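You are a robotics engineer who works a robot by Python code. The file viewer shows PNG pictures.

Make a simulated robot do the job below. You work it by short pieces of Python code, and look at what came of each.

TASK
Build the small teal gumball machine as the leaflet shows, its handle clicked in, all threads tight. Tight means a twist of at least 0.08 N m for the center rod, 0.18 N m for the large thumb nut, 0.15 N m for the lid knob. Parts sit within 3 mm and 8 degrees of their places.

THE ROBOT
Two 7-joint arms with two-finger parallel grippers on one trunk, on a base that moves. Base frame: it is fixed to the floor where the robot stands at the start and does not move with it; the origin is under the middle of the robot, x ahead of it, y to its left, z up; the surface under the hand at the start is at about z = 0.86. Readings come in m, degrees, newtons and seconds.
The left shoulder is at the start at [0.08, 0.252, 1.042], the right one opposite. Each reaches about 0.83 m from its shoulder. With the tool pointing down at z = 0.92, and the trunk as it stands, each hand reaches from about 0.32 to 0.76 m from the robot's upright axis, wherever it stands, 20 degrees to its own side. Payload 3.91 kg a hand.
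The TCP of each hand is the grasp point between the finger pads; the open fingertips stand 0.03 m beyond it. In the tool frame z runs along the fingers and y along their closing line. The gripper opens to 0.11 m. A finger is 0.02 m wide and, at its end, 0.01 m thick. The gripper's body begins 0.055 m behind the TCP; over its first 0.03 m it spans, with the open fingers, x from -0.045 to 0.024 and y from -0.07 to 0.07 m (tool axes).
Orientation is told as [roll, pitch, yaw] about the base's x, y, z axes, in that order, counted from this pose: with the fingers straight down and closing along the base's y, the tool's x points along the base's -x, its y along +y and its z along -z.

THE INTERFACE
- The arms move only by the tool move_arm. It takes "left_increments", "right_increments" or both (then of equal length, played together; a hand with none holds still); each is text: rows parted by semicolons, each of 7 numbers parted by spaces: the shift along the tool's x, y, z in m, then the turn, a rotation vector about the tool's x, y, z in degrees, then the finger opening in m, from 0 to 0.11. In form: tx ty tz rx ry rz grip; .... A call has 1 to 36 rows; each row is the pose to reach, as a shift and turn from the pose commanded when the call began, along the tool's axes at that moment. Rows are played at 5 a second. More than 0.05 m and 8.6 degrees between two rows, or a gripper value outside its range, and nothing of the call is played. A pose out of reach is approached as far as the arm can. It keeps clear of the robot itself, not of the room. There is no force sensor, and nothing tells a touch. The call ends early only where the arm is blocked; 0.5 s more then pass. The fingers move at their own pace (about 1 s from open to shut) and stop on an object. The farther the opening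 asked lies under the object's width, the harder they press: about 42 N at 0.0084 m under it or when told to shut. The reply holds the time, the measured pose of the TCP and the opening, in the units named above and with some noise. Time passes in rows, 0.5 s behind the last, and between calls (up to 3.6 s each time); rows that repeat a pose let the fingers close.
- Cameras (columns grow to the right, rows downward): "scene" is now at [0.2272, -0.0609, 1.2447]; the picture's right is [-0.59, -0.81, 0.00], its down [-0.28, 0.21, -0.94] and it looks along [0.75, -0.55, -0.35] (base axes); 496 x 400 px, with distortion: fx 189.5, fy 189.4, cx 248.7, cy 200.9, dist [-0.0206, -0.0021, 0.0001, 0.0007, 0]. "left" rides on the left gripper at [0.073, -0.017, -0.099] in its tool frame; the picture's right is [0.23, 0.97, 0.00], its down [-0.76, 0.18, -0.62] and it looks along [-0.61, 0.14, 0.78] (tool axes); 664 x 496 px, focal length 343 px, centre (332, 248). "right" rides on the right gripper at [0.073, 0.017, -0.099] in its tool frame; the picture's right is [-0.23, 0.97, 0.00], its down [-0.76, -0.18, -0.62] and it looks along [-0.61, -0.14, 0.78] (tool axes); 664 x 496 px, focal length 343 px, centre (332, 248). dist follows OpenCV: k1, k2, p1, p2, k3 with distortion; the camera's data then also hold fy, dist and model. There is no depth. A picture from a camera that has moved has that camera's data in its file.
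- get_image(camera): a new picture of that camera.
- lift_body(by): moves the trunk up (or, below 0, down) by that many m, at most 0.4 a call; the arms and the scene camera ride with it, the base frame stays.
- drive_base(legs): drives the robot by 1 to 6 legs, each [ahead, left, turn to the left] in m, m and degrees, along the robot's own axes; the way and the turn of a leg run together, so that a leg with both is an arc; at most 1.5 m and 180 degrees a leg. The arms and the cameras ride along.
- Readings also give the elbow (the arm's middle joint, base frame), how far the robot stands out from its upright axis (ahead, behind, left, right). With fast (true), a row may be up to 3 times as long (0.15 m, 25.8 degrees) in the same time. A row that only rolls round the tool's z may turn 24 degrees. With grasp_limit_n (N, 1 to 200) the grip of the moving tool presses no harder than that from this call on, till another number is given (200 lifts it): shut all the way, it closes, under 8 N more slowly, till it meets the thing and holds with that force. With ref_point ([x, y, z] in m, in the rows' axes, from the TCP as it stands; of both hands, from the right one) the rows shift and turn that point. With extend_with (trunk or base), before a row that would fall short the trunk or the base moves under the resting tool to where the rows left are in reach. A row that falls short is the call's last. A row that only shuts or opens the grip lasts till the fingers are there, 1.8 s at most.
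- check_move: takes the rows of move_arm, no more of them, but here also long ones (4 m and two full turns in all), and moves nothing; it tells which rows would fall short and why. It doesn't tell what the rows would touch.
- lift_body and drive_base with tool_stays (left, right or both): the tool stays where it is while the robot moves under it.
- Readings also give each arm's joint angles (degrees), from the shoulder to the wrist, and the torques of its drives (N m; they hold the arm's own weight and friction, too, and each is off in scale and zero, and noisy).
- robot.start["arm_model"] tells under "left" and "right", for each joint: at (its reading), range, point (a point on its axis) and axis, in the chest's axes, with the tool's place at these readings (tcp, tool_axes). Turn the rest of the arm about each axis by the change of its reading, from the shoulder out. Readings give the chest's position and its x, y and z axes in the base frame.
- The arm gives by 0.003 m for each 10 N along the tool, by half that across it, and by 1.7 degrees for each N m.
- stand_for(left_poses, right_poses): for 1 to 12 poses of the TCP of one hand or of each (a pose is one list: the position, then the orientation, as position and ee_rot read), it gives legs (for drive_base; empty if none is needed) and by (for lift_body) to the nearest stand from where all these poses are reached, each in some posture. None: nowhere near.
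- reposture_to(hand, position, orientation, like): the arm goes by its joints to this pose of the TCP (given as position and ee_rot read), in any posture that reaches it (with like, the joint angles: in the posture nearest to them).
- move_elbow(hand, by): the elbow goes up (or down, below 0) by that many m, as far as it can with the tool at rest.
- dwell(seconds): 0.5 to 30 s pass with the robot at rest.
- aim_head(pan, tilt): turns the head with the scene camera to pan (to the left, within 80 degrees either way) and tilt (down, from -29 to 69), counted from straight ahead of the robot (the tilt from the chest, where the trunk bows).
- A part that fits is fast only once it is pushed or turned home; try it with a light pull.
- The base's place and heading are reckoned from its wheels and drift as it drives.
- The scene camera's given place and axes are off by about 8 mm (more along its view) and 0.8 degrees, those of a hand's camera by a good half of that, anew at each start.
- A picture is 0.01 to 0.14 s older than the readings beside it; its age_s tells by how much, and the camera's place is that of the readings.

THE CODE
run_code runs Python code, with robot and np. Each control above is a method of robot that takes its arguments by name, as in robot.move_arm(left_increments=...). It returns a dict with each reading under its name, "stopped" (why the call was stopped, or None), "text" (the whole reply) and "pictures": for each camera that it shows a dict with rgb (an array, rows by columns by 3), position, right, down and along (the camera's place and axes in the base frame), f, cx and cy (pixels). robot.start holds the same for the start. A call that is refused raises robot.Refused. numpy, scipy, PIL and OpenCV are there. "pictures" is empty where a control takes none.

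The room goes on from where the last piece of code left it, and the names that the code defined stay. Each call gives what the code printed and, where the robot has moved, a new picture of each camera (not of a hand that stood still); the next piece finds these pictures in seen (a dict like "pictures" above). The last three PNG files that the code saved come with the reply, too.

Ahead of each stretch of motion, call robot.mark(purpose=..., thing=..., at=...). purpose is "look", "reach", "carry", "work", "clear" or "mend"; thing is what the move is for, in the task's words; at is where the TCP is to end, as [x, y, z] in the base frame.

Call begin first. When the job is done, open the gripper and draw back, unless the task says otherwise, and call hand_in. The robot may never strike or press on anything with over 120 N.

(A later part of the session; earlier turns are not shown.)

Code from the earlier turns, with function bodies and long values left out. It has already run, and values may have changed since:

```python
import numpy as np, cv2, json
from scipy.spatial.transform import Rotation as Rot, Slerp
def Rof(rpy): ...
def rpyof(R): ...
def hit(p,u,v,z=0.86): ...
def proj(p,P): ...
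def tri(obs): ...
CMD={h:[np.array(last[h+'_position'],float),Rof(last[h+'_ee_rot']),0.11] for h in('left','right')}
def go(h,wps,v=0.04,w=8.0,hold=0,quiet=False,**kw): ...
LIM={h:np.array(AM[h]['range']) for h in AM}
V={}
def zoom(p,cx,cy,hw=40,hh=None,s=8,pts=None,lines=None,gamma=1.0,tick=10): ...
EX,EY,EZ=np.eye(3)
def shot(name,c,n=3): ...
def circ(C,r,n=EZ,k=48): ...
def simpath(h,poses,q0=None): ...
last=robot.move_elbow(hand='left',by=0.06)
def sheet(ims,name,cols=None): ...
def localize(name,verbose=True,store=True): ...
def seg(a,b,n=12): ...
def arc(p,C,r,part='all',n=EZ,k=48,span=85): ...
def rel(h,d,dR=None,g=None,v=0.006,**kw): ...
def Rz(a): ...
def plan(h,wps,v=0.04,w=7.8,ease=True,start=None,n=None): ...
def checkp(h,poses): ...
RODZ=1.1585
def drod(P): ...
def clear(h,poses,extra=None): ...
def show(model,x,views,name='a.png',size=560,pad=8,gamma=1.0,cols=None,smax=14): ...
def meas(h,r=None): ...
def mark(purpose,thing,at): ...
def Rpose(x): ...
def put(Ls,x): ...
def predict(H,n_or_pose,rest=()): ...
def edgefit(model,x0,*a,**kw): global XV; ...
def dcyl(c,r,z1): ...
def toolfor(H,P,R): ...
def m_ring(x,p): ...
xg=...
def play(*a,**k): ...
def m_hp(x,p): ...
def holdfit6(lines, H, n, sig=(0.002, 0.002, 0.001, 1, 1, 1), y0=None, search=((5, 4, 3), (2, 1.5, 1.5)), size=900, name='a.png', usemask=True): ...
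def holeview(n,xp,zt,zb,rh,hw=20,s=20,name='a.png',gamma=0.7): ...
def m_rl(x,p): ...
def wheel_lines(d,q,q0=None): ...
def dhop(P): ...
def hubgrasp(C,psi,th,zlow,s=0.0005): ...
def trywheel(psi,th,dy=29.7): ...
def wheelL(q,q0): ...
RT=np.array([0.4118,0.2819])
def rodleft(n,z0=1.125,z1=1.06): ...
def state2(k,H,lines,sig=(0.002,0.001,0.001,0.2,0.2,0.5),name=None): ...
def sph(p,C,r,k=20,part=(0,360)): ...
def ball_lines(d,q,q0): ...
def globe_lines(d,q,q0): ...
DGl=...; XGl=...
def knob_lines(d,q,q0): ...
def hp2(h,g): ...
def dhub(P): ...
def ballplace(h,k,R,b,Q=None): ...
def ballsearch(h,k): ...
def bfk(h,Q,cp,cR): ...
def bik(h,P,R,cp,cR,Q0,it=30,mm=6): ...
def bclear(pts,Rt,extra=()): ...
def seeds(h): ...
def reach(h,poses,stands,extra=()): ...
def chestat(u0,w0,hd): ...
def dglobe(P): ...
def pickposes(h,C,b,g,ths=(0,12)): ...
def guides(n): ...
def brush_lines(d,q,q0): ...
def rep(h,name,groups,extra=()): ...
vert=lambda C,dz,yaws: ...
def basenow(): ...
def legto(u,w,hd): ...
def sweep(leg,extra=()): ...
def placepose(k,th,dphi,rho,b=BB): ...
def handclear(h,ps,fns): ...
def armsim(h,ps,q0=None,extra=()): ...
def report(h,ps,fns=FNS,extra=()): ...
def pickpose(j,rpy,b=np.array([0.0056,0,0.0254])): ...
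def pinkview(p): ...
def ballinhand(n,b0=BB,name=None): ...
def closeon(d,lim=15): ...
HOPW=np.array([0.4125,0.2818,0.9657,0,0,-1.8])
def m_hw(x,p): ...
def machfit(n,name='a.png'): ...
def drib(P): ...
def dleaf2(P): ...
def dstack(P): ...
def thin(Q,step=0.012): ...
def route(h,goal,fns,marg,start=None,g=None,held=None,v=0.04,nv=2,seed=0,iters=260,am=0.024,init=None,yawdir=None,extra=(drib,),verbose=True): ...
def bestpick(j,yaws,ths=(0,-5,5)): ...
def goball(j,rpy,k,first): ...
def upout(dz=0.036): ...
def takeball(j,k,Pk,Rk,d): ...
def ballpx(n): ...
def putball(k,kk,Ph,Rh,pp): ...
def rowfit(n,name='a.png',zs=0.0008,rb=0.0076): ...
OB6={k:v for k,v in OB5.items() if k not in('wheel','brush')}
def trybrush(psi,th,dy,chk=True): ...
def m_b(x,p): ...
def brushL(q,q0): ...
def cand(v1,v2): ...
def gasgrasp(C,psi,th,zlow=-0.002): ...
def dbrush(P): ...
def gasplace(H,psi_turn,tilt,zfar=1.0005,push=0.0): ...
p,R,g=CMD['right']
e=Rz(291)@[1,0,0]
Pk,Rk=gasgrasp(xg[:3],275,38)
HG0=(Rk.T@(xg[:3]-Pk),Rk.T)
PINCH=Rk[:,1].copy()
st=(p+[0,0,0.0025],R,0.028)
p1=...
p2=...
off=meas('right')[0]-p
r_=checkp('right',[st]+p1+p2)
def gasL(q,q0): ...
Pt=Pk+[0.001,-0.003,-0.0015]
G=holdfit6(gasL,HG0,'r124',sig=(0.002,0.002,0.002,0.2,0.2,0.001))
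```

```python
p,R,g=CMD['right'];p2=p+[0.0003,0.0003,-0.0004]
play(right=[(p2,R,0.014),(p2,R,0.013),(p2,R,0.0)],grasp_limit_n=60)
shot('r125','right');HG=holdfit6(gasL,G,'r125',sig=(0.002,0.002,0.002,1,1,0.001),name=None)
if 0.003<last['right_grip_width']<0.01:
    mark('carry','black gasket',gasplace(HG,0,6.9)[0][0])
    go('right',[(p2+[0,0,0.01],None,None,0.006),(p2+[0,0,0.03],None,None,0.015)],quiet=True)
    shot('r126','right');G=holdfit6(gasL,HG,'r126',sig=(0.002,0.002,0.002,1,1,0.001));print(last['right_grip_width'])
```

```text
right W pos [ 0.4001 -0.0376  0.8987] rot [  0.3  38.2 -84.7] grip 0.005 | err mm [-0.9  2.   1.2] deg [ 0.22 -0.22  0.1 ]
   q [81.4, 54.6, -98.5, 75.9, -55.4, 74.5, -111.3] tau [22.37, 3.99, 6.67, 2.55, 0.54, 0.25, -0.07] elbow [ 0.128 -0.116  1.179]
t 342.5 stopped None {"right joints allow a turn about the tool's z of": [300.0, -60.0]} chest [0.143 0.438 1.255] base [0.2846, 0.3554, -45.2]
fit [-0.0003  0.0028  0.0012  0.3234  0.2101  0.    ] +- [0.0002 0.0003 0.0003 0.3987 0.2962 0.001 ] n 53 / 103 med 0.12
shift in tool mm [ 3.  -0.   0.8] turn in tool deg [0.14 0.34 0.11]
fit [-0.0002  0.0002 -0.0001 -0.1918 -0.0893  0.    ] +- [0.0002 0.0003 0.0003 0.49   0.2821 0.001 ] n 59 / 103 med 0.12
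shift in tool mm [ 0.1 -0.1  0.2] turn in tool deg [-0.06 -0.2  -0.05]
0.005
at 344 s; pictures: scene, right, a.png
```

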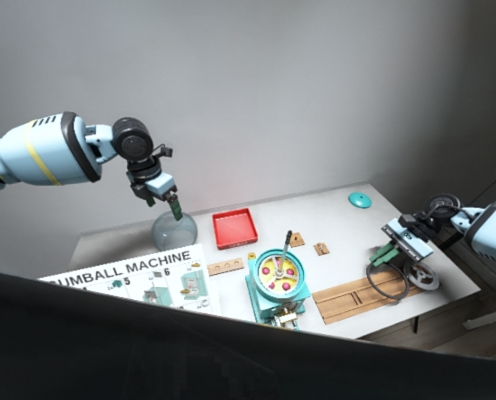

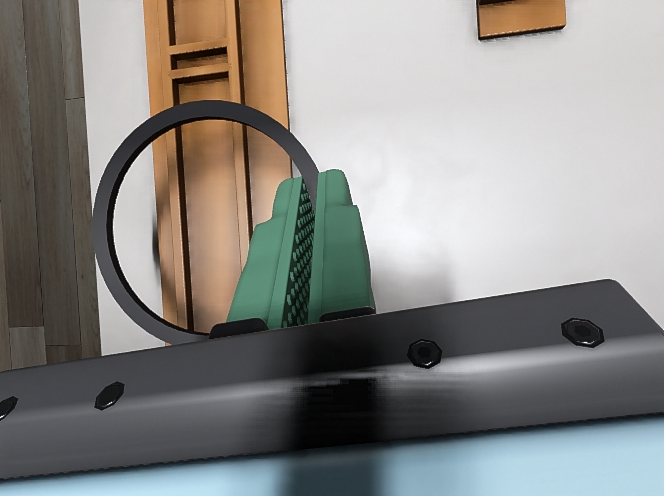

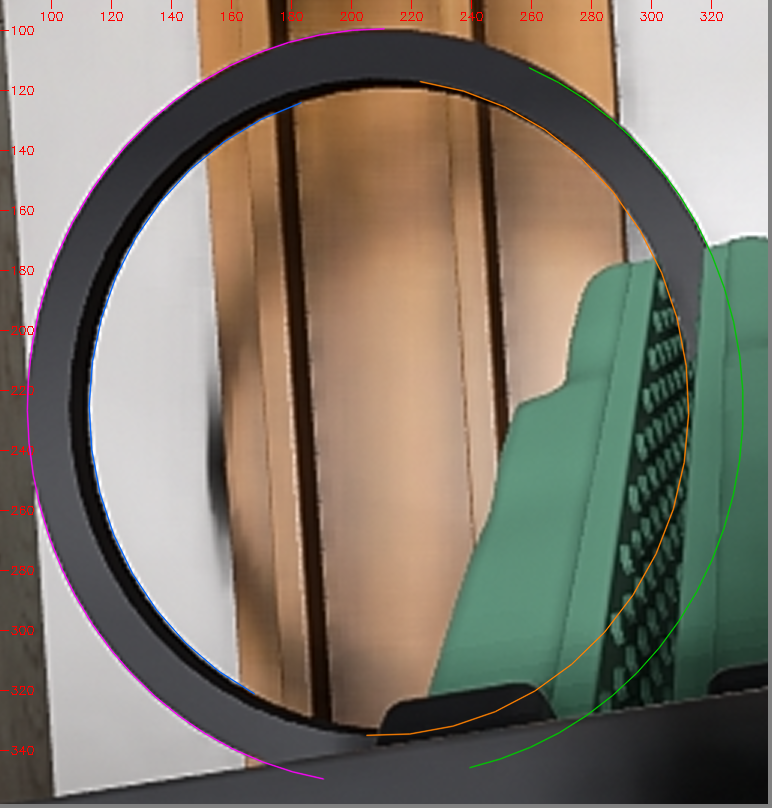

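```python
HG=G;print('corner below gasket mm',(HG[1].T@(np.array([-0.01,0.0035,0.03])-HG[0])*1e3).round(1))
PINCH=HG[1].T@(np.array([-0.0085,0,0.027])-HG[0]);PINCH[2]=0;PINCH/=np.linalg.norm(PINCH);print(PINCH)
(Pe,Re),Cg=gasplace(HG,0,7.3);Pa,Ra=toolfor(HG,[*RT,RODZ+0.018],np.eye(3));p,R,g=CMD['right']
pp=plan('right',[(p+[0.005,0.03,0.09],None,None),(Pa+[-0.01,-0.13,-0.01],Ra,None),(Pa+[0,-0.075,0.004],Ra,None),(Pa+[0,-0.015,0.002],Ra,None,0.03),(Pa+[0,0,-0.02],Ra,None,0.02),(Pe+[0,0,0.04],Re,None,0.025),(Pe+[0,0,0.019],Re,None,0.012)],v=0.035)
ring=np.array([[r_*np.cos(a),r_*np.sin(a),0] for a in np.linspace(0,6.28,48) for r_ in(0.047,0.054)])@HG[1].T+HG[0]
print([round(float(min(drod(ring@b.T+a).min(),dstack(ring@b.T+a).min())),3) for a,b,c in pp]);clear('right',pp,OB6);r_=checkp('right',pp)
if 'every row' in r_['text']:
    play(right=pp);shot('r127','right');localize('r127',store=False)
    G=holdfit6(gasL,HG,'r127',sig=(0.001,0.001,0.001,0.5,0.5,0.001),name='b.png',search=((3,2),(2,1.5,1.5)));xp=predict(G,'r127');print(xp,predict(HG,'r127'))
    xh=np.array([0.4123,0.2819,0.9657,0,0,-1.8])
    for s in((3,),(2,1.5,1.5)):xh=edgefit(m_hp,xh,['r127'],[0.002,0.002,0.001,0.2,0.2,1],search=s)
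    show(m_hp,xh,['r127'],size=800)
```

```text
corner below gasket mm [53.7  0.4 -2.4]
[ 0.9999 -0.0112  0.    ]
[0.194, 0.183, 0.172, 0.157, 0.139, 0.124, 0.117, 0.12, 0.101, 0.079, 0.051, 0.026, 0.017, 0.032, 0.039, 0.043, 0.043, 0.043, 0.042, 0.026, 0.015, 0.009]
right clearances {'rod-finger': (0.0225, 19), 'hop-finger': (0.0202, 21), 'brush-finger': (0.0294, 21), 'rod-body': (0.025, 19), 'rod-cam': (0.0317, 21)}
right 22 rows: every row is in reach
right W pos [0.4573 0.2726 1.0635] rot [ 10.   37.4 -79. ] grip 0.005 | err mm [-2.3  1.2  3.6] deg [ 0.42 -0.3  -0.12]
   q [102.1, 35.4, -99.9, 114.4, -67.0, 49.9, -54.4] tau [23.44, -0.5, 7.61, 1.97, 0.24, -0.56, 0.06] elbow [ 0.241 -0.076  1.259]
t 348.7 stopped None {"right joints allow a turn about the tool's z of": [290.0, -120.0]} chest [0.143 0.438 1.256] base [0.2846, 0.3554, -45.2]
r127 n 17 in 8 med 1.32 true tcp [0.4576 0.2714 1.0633] -read mm [ 0.3 -1.2 -0.2] deg [-0.1   0.    0.01] sd [0.5 0.5 0.5]
fit [ 0.      0.0003 -0.0001 -0.1496  0.086  -0.    ] +- [0.0002 0.0002 0.0002 0.2693 0.2622 0.001 ] n 53 / 103 med 0.16
shift in tool mm [0.1 0.  0.2] turn in tool deg [ 0.08 -0.14  0.06]
[ 0.4107  0.2824  1.0294  0.079  -7.5134 -0.1462] [ 0.4107  0.2822  1.0296  0.2288 -7.5998 -0.1364]
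fit [ 0.412   0.2825  0.9649  0.032  -0.2659 -2.0356] +- [0.0001 0.0001 0.0002 0.1549 0.1501 0.126 ] n 115 / 253 med 0.86
fit [ 0.4116  0.2825  0.9648  0.0863 -0.2757 -2.2369] +- [0.0001 0.0001 0.0002 0.1651 0.1626 0.1382] n 87 / 253 med 0.26
at 349 s; pictures: scene, right, b.png, a.png
```

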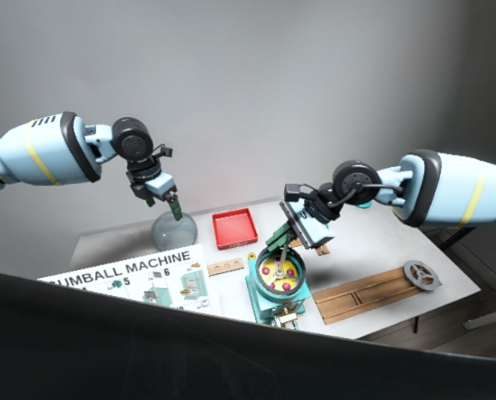

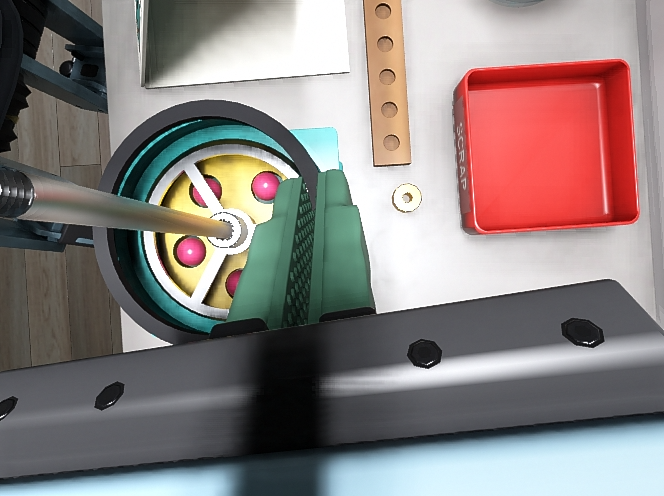

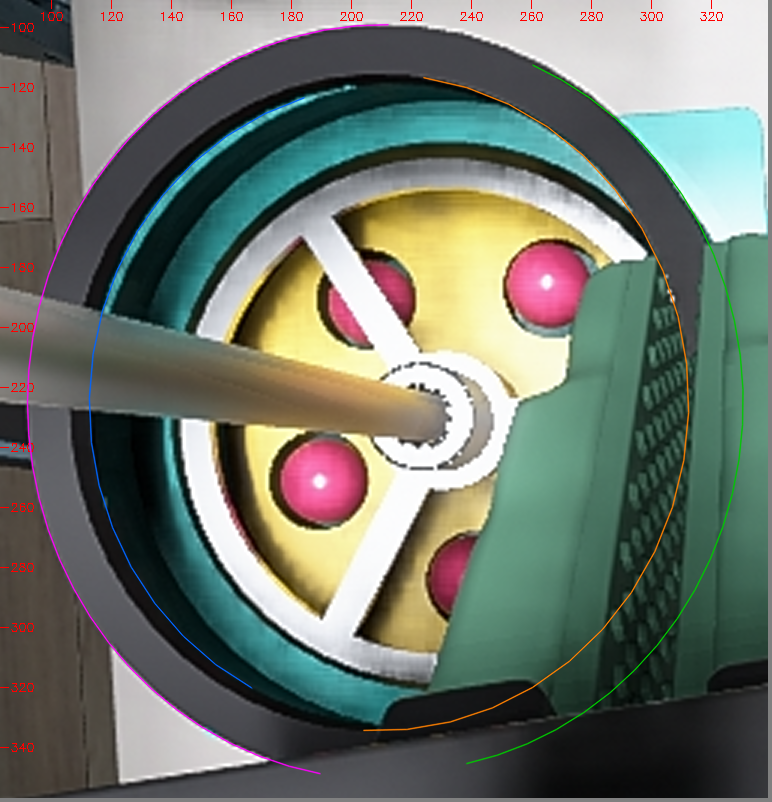

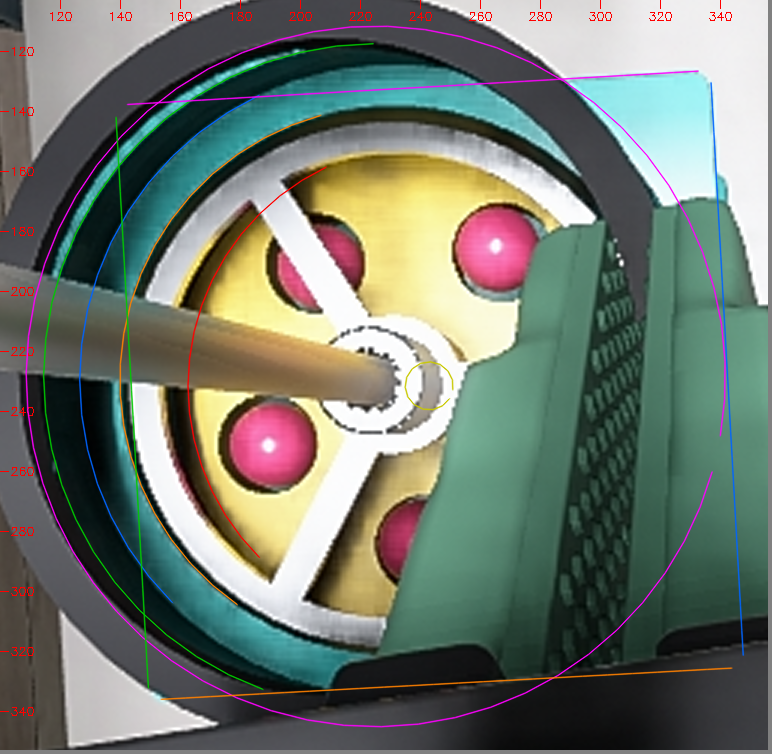

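```python
def gascheck(n,name=True):
    global xp,xh
    shot(n,'right');localize(n,store=False,verbose=False)
    G=holdfit6(gasL,HG,n,sig=(0.001,0.001,0.001,0.5,0.5,0.001),name=None,search=((2,1.5,1.5),));xp=predict(HG,n);print(predict(G,n),xp)
    xh=np.array([0.412,0.2822,0.9653,0,0,-1.9])
    for s in((3,),(2,1.5,1.5)):xh=edgefit(m_hp,xh,[n],[0.001,0.001,0.0007,0.1,0.1,0.5],search=s,verbose=False)
    xb=np.array([0.4116,0.2813,0.998,0,0,117.5])
    for s in((3,),(2,1.5,1.5)):xb=edgefit(m_b,xb,[n],[0.001,0.001,0.0007,0.3,0.3,1],search=s,verbose=False)
    print('hopper',xh,'brush',xb,'\noff mm',((xp[:2]-xh[:2])*1e3).round(1),'far edge over ledge mm',round((xp[2]-0.0538*np.sin(np.radians(np.hypot(xp[3],xp[4])))-xh[2]-0.0348)*1e3,1))
    if name:sheet(show(m_hp,xh,[n],size=850,name=None)+[zoom(V[n],215,222,135,135,3,gamma=0.6)],'a.png')
rel('right',[0.0012,0.0001,-0.0108],v=0.005);gascheck('r128')
```

```text
right W pos [0.4589 0.2738 1.0534] rot [ 10.   37.2 -79. ] grip 0.005 | err mm [-1.8  2.4  4.3] deg [ 0.23 -0.34 -0.12]
   q [101.0, 35.2, -100.5, 114.0, -68.0, 49.2, -54.8] tau [23.07, 0.49, 7.65, 2.9, 0.23, -0.67, 0.0] elbow [ 0.242 -0.075  1.252]
t 349.8 stopped None {"right joints allow a turn about the tool's z of": [290.0, -120.0]} chest [0.143 0.438 1.256] base [0.2846, 0.3554, -45.2]
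fit [ 0.0001  0.0002 -0.0001  0.0389  0.0705 -0.    ] +- [0.0002 0.0002 0.0002 0.3394 0.2928 0.001 ] n 46 / 103 med 0.12
shift in tool mm [0.1 0.1 0.2] turn in tool deg [0.05 0.04 0.04]
[ 0.4118  0.2835  1.0189  0.0696 -7.5289 -0.1688] [ 0.4117  0.2833  1.019   0.0304 -7.5992 -0.1714]
hopper [ 0.4122  0.2831  0.9649  0.0129 -0.0842 -1.9626] brush [  0.4113   0.2824   0.9976  -0.2555  -0.0992 117.5314] 
off mm [-0.5  0.2] far edge over ledge mm 12.1
at 350 s; pictures: scene, right, a.png
```

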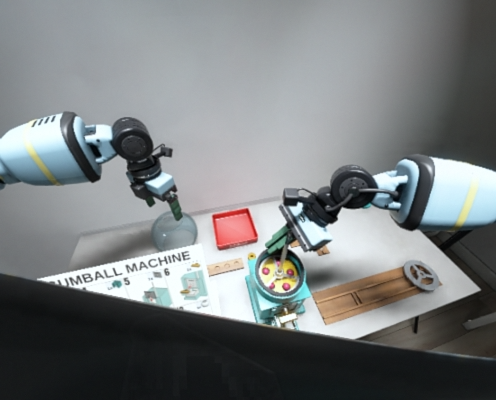

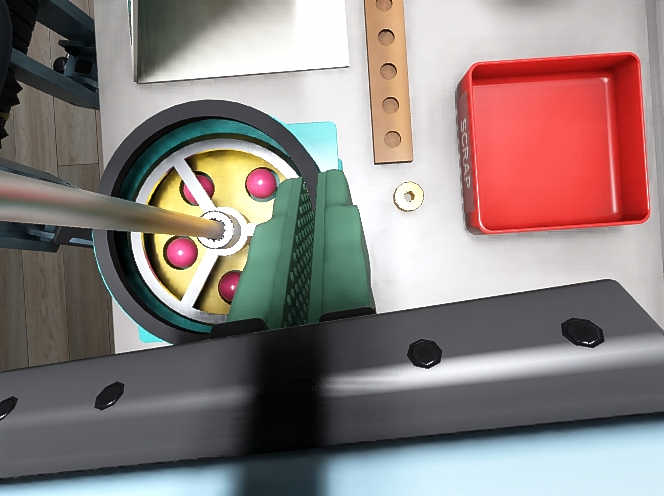

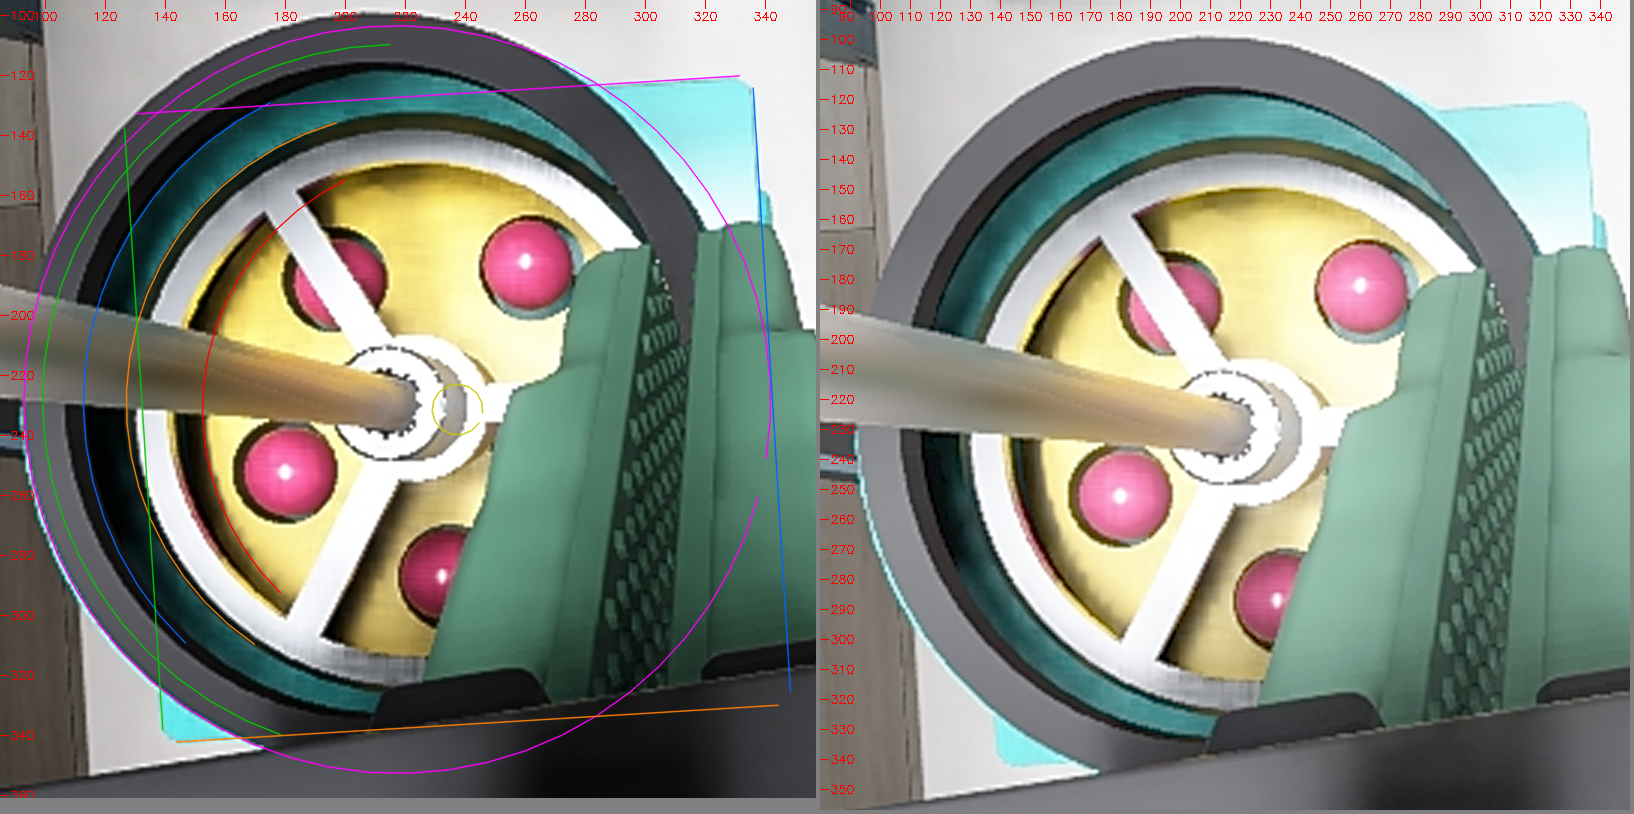

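```python
rel('right',[0.0003,-0.0003,-0.0117],v=0.003);gascheck('r129')
```

```text
right W pos [0.4601 0.2729 1.0421] rot [  9.9  37.4 -79.1] grip 0.005 | err mm [-0.9  1.8  4.7] deg [ 0.41 -0.23 -0.16]
   q [99.8, 34.9, -101.0, 113.4, -68.9, 48.5, -55.3] tau [23.63, -0.68, 7.49, 3.04, 0.3, -0.52, -0.01] elbow [ 0.246 -0.073  1.248]
t 351.0 stopped None {"right joints allow a turn about the tool's z of": [290.0, -120.0]} chest [0.143 0.438 1.256] base [0.2846, 0.3554, -45.2]
fit [ 0.0005  0.0001  0.0004  0.1339  0.1592 -0.    ] +- [0.0002 0.0002 0.0003 0.3244 0.2957 0.001 ] n 45 / 103 med 0.12
shift in tool mm [ 0.2  0.5 -0.3] turn in tool deg [0.12 0.15 0.09]
[ 0.4132  0.2829  1.0087  0.3605 -7.3573 -0.1353] [ 0.4128  0.2828  1.0082  0.2258 -7.5162 -0.1444]
hopper [ 0.4124  0.2825  0.9651 -0.0521 -0.048  -2.1588] brush [  0.4116   0.2818   0.9976  -0.1534  -0.2227 117.5738] 
off mm [0.4 0.3] far edge over ledge mm 1.3
at 351 s; pictures: scene, right, a.png
```

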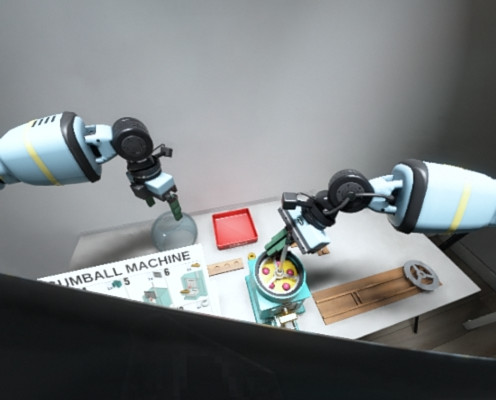

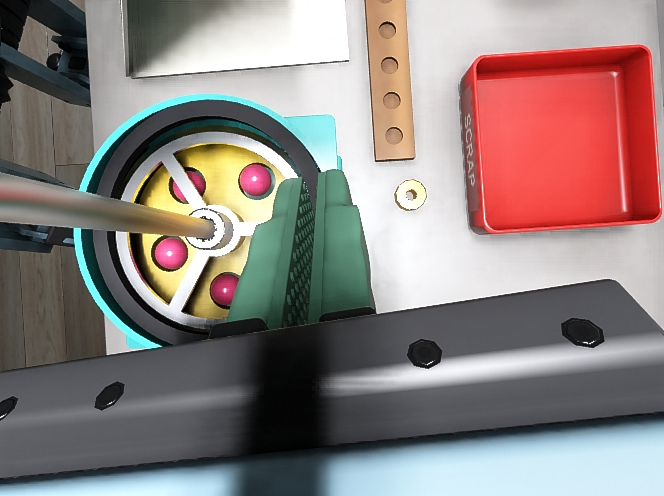

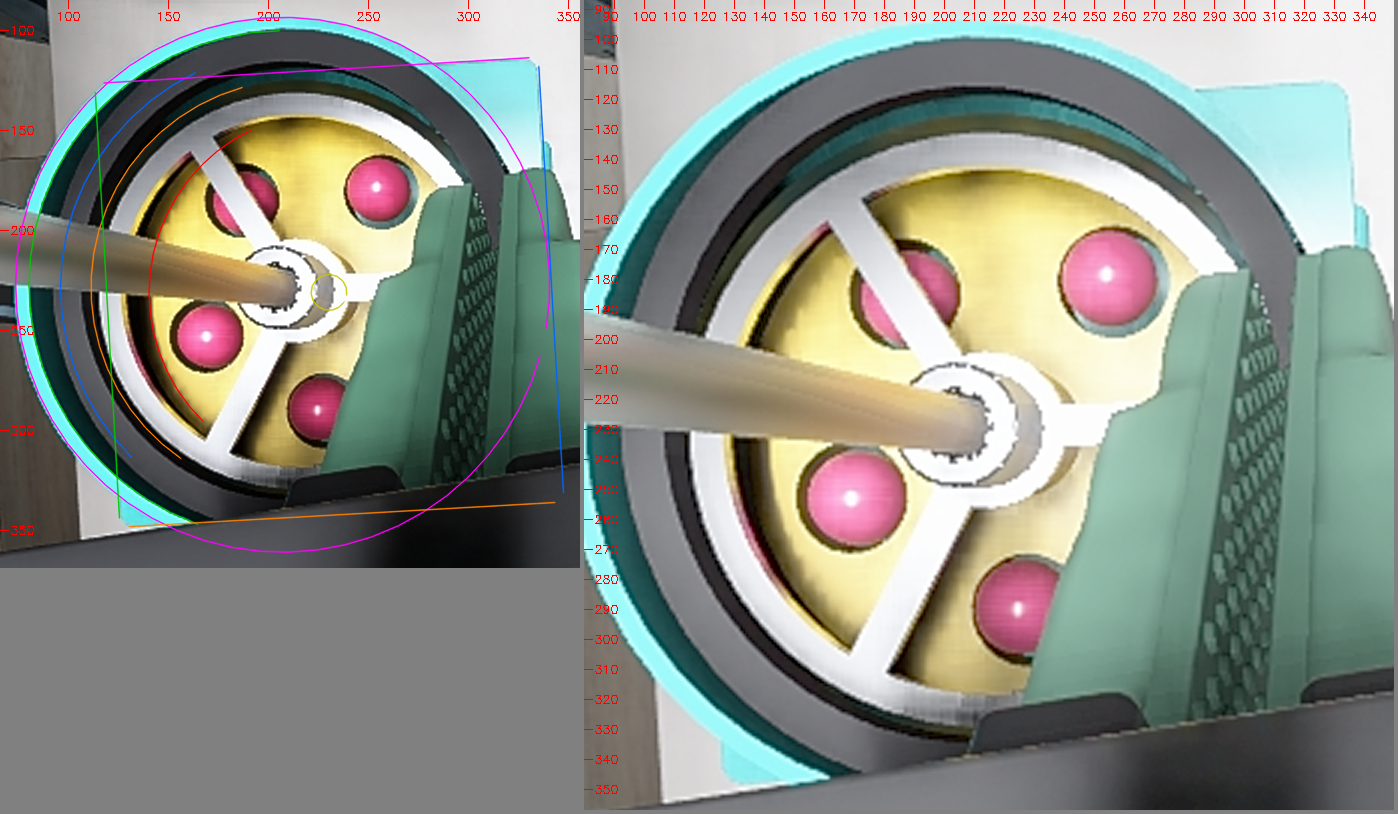

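```python
p,R,g=CMD['right'];p2=p+[-0.0009,-0.0002,-0.001]
play(right=[(p2,R,0.0),(p2,R,0.0)],quiet=True)
mark('clear','black gasket',p2+[0,-0.02,0.04])
play(right=[(p2,R,0.016),(p2+[0.002,-0.002,0.008],R,0.018),(p2+[0.006,-0.01,0.025],R,0.02)])
shot('r130','right');localize('r130',store=False)
xh=np.array([0.412,0.2822,0.9653,0,0,-1.9])
for s in((3,),(2,1.5,1.5)):xh=edgefit(m_hp,xh,['r130'],[0.001,0.001,0.0007,0.1,0.1,0.5],search=s,verbose=False)
x1=np.r_[xh[:2],xh[2]+0.0348,0,0,0,xg[6:]]
m_g=lambda x,p:put(gasL(Rpose(x).T@(p['position']-x[:3]),None),x)[2:]
for s in((3,),(2,1.5,1.5)):x1=edgefit(m_g,x1[:6],['r130'],[0.001,0.001,0.001,1,1,0.01],search=s)
print(xh);u,v=proj(V['r130'],x1[:3])[0];sheet(show(m_ring,np.r_[x1,xg[6:]],['r130'],size=850,name=None,pad=20)+[zoom(V['r130'],u,v,125,125,3,gamma=0.6)],'a.png')
```

```text
right W pos [0.4642 0.2609 1.0656] rot [  9.8  37.4 -79.3] grip 0.0196 | err mm [-2.   0.   4.2] deg [ 0.39 -0.15 -0.3 ]
   q [101.3, 36.2, -98.7, 112.7, -65.8, 51.7, -56.5] tau [23.37, -1.42, 7.54, 1.96, 0.27, -0.56, -0.02] elbow [ 0.236 -0.08   1.255]
t 352.9 stopped None {"right joints allow a turn about the tool's z of": [290.0, -120.0]} chest [0.143 0.439 1.256] base [0.2846, 0.3554, -45.2]
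r130 n 18 in 7 med 1.51 true tcp [0.4638 0.2611 1.0655] -read mm [-0.4  0.1 -0.1] deg [-0.02  0.06  0.08] sd [0.5 0.5 0.5]
fit [ 0.4123  0.282   1.0004 -1.6445  0.6243  0.    ] +- [0.0002 0.0002 0.0006 0.5287 0.6575 0.01  ] n 24 / 40 med 0.32
fit [ 0.4128  0.2822  1.0007 -2.6166  0.8771  0.    ] +- [0.0002 0.0003 0.0006 0.5848 0.6637 0.01  ] n 23 / 40 med 0.17
[ 0.4118  0.2822  0.9657  0.0255  0.0442 -2.0244]
at 353 s; pictures: scene, right, a.png
```

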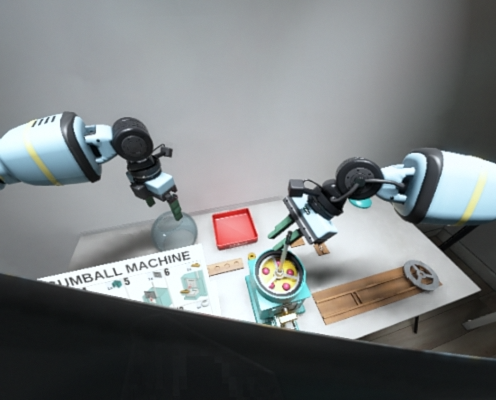

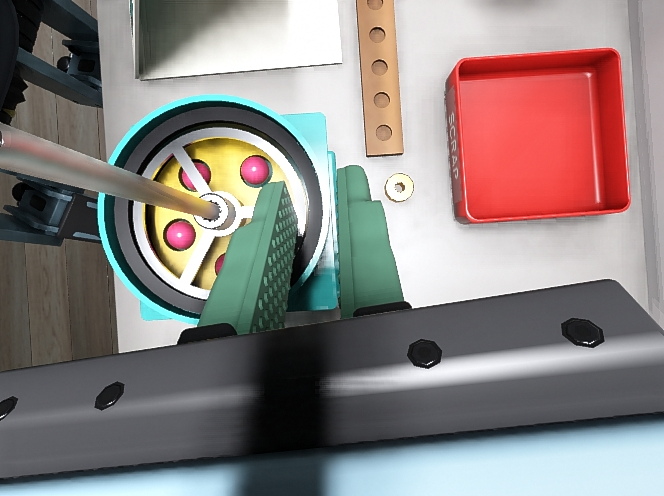

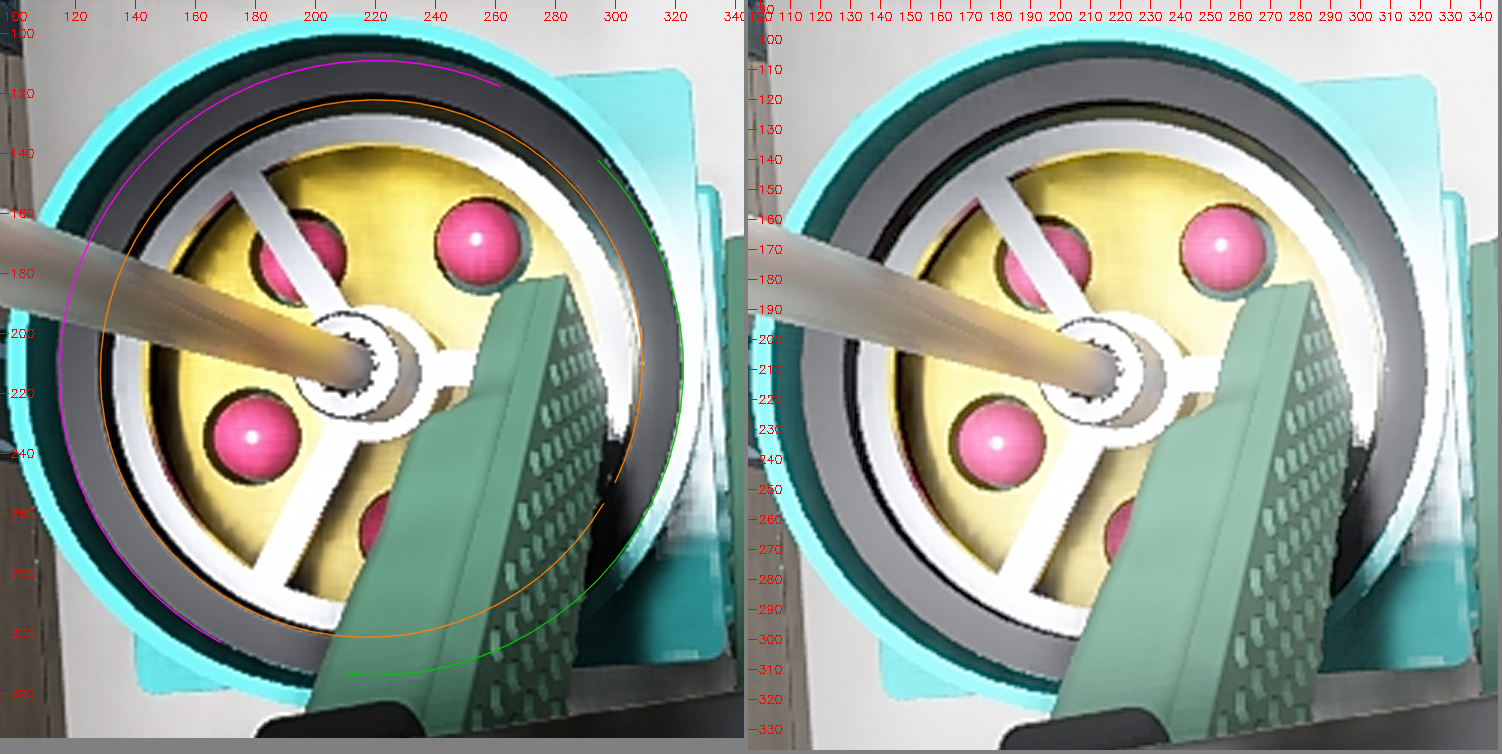

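```python
m_g=lambda x,p:put([circ([0,0,0.0038],0.0538),circ([0,0,0.0038],0.0468)],x)
for t0 in (0,-4):
  x1=np.array([0.4118,0.2822,1.0005+0.0538*np.sin(np.radians(-t0)),0,t0,0])
  for s in((3,2.5),(2,1.5,1.5)):x1=edgefit(m_g,x1,['r130'],[0.001,0.001,0.002,2,2,0.01],search=s)
s=shot('s130','scene',4);sheet([zoom(s,280,272,36,30,12,gamma=1.3)]+show(m_g,x1,['r130'],size=850,name=None,pad=20),'a.png')
```

```text
fit [ 0.413   0.2821  1.0021  0.0391  0.0133 -0.    ] +- [0.0001 0.0002 0.0003 0.3882 0.4138 0.01  ] n 69 / 98 med 0.13
fit [ 0.4129  0.2821  1.0021  0.1814 -0.0004 -0.    ] +- [0.0001 0.0002 0.0003 0.405  0.4026 0.01  ] n 70 / 98 med 0.13
fit [ 0.4128  0.2822  1.0021 -0.0078 -0.3875  0.    ] +- [0.0001 0.0002 0.0003 0.4525 0.4095 0.01  ] n 61 / 98 med 0.16
fit [ 0.4129  0.2821  1.0021  0.1781 -0.0159  0.    ] +- [0.0001 0.0002 0.0003 0.4052 0.4027 0.01  ] n 70 / 98 med 0.14
at 353 s; pictures: a.png
```

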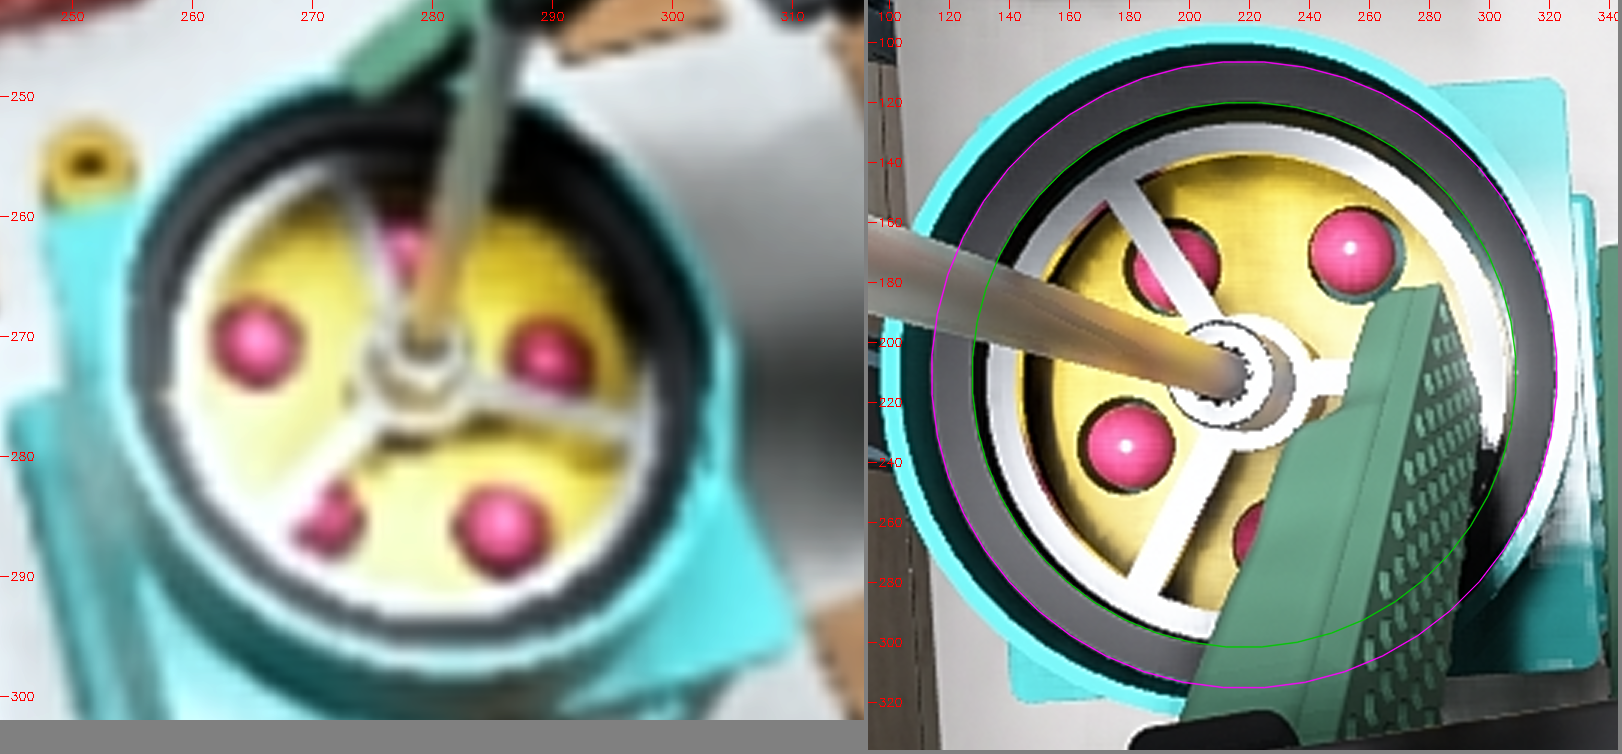

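```python
X,res=tri([(V['r27'],104,148),(V['r33'],117,140),(V['l97'],504,307.5),(V['l96'],501.5,292),(V['l71'],250.5,176),(V['l98a'],504,287.5)]);print(X,res)
for n,pts in(('r27',[(164,160),(144,160),(105,180),(62,120),(140,144),(130,193)]),):
    for u,v in pts:
        Y=hit(V[n],u,v,X[2]);print(u,v,np.linalg.norm(Y[:2]-X[:2]).round(4),np.degrees(np.arctan2(Y[1]-X[1],Y[0]-X[0])).round(1))
def tring_lines(d,q,q0):
    Ro,Ri,rh,rb,sw,t,hs=d;P={'position':q};c=lambda z:np.array([0,0,z])
    o=[circ(c(0),Ro),circ(c(0),rb)]
    for k in range(3):
        a=np.radians(np.linspace(12,108,16)+120*k);o+=[np.c_[Ri*np.cos(a),Ri*np.sin(a),0*a]]
        a=np.radians(np.linspace(28,92,6)+120*k);o+=[np.c_[rh*np.cos(a),rh*np.sin(a),0*a]]
        for s in(-1,1):o+=[seg((rh+0.002,s*sw,0),(Ri-0.003,s*sw,0),8)@Rz(120*k).T]
    return o
sheet([zoom(V['r27'],103,140,75,62,6),zoom(V['r33'],115,133,75,62,6)],'b.png')
```

```text
[ 0.3332 -0.1534  0.8822] [array([-2.1, -2. ]), array([-0.3,  3.2]), array([-1.1,  0.4]), array([ 1.7, -0.5]), array([ 0. , -0.7]), array([0.6, 0.1])]
164 160 0.0478 -25.4
144 160 0.032 -33.7
105 180 0.0358 -119.8
62 120 0.03 122.9
140 144 0.0315 -6.0
130 193 0.0481 -95.0
at 353 s; pictures: b.png
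```

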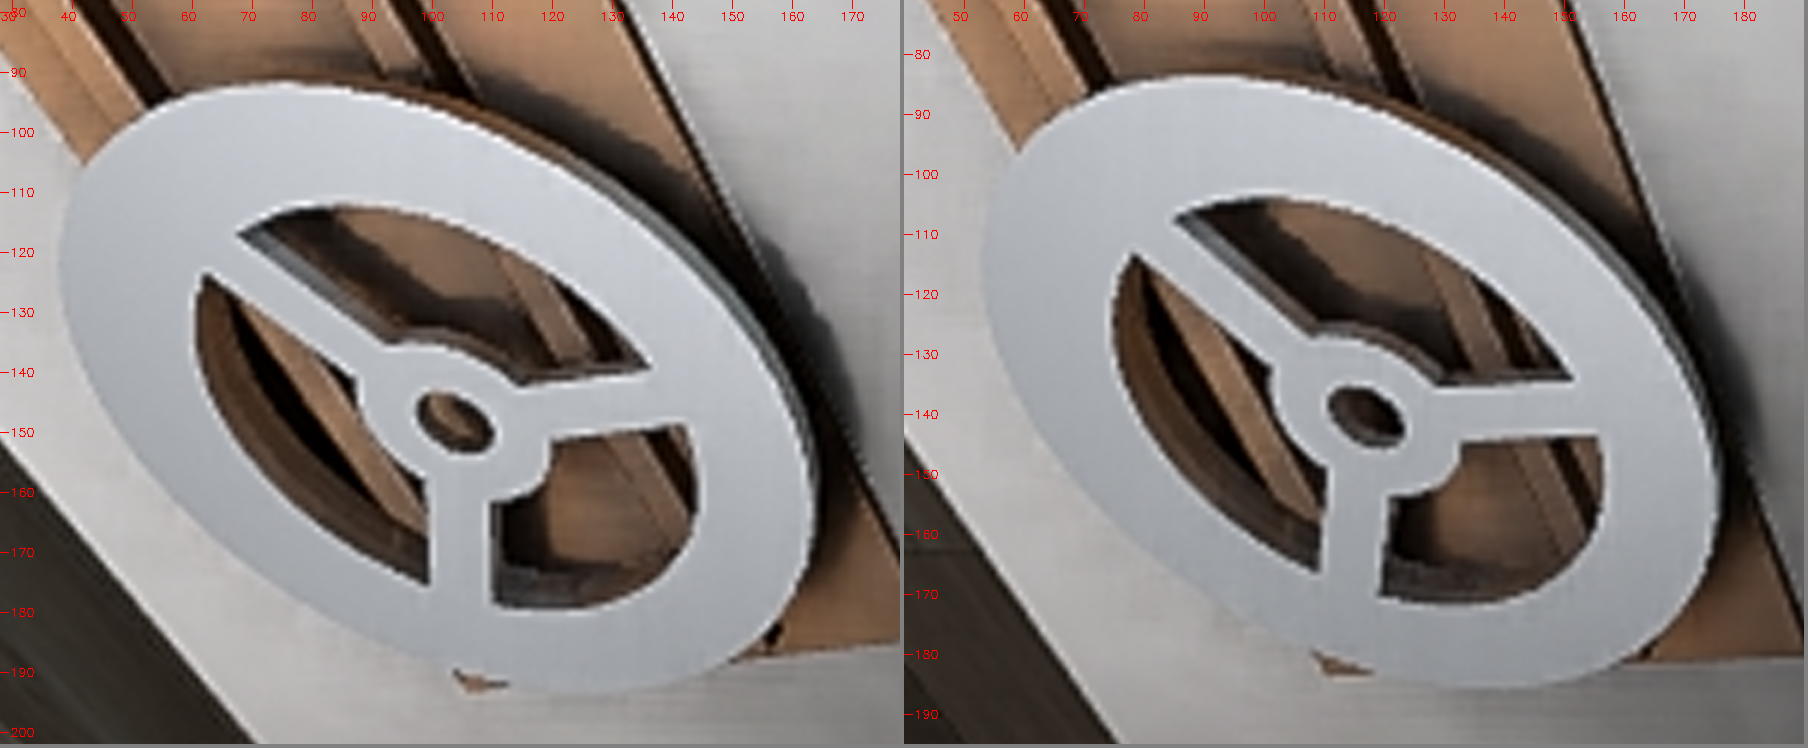

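```python
shot('l131','left',5);localize('l131',store=False)
def globeL(q,q0,d=None):
    R,zc,rt,zt,rb,hn=DGl if d is None else d;P={'position':q}
    return [sph(P,[0,0,zc],R,72),circ([0,0,zt],rt),circ([0,0,zt],rt-0.0025),circ([0,0,0],rb),circ([0,0,0],rb-0.0025)]
p=V['l131'];x=XGl.copy();L=[proj(p,l) for l in put(globeL(p['position']-x[:3],None),x)]
sheet([zoom(p,340,115,130,125,6,gamma=1.2)],'a.png');sheet([zoom(p,340,115,130,125,4,lines=L)],'b.png')
```

```text
l131 few landmarks 0
at 353 s; pictures: a.png, b.png
```

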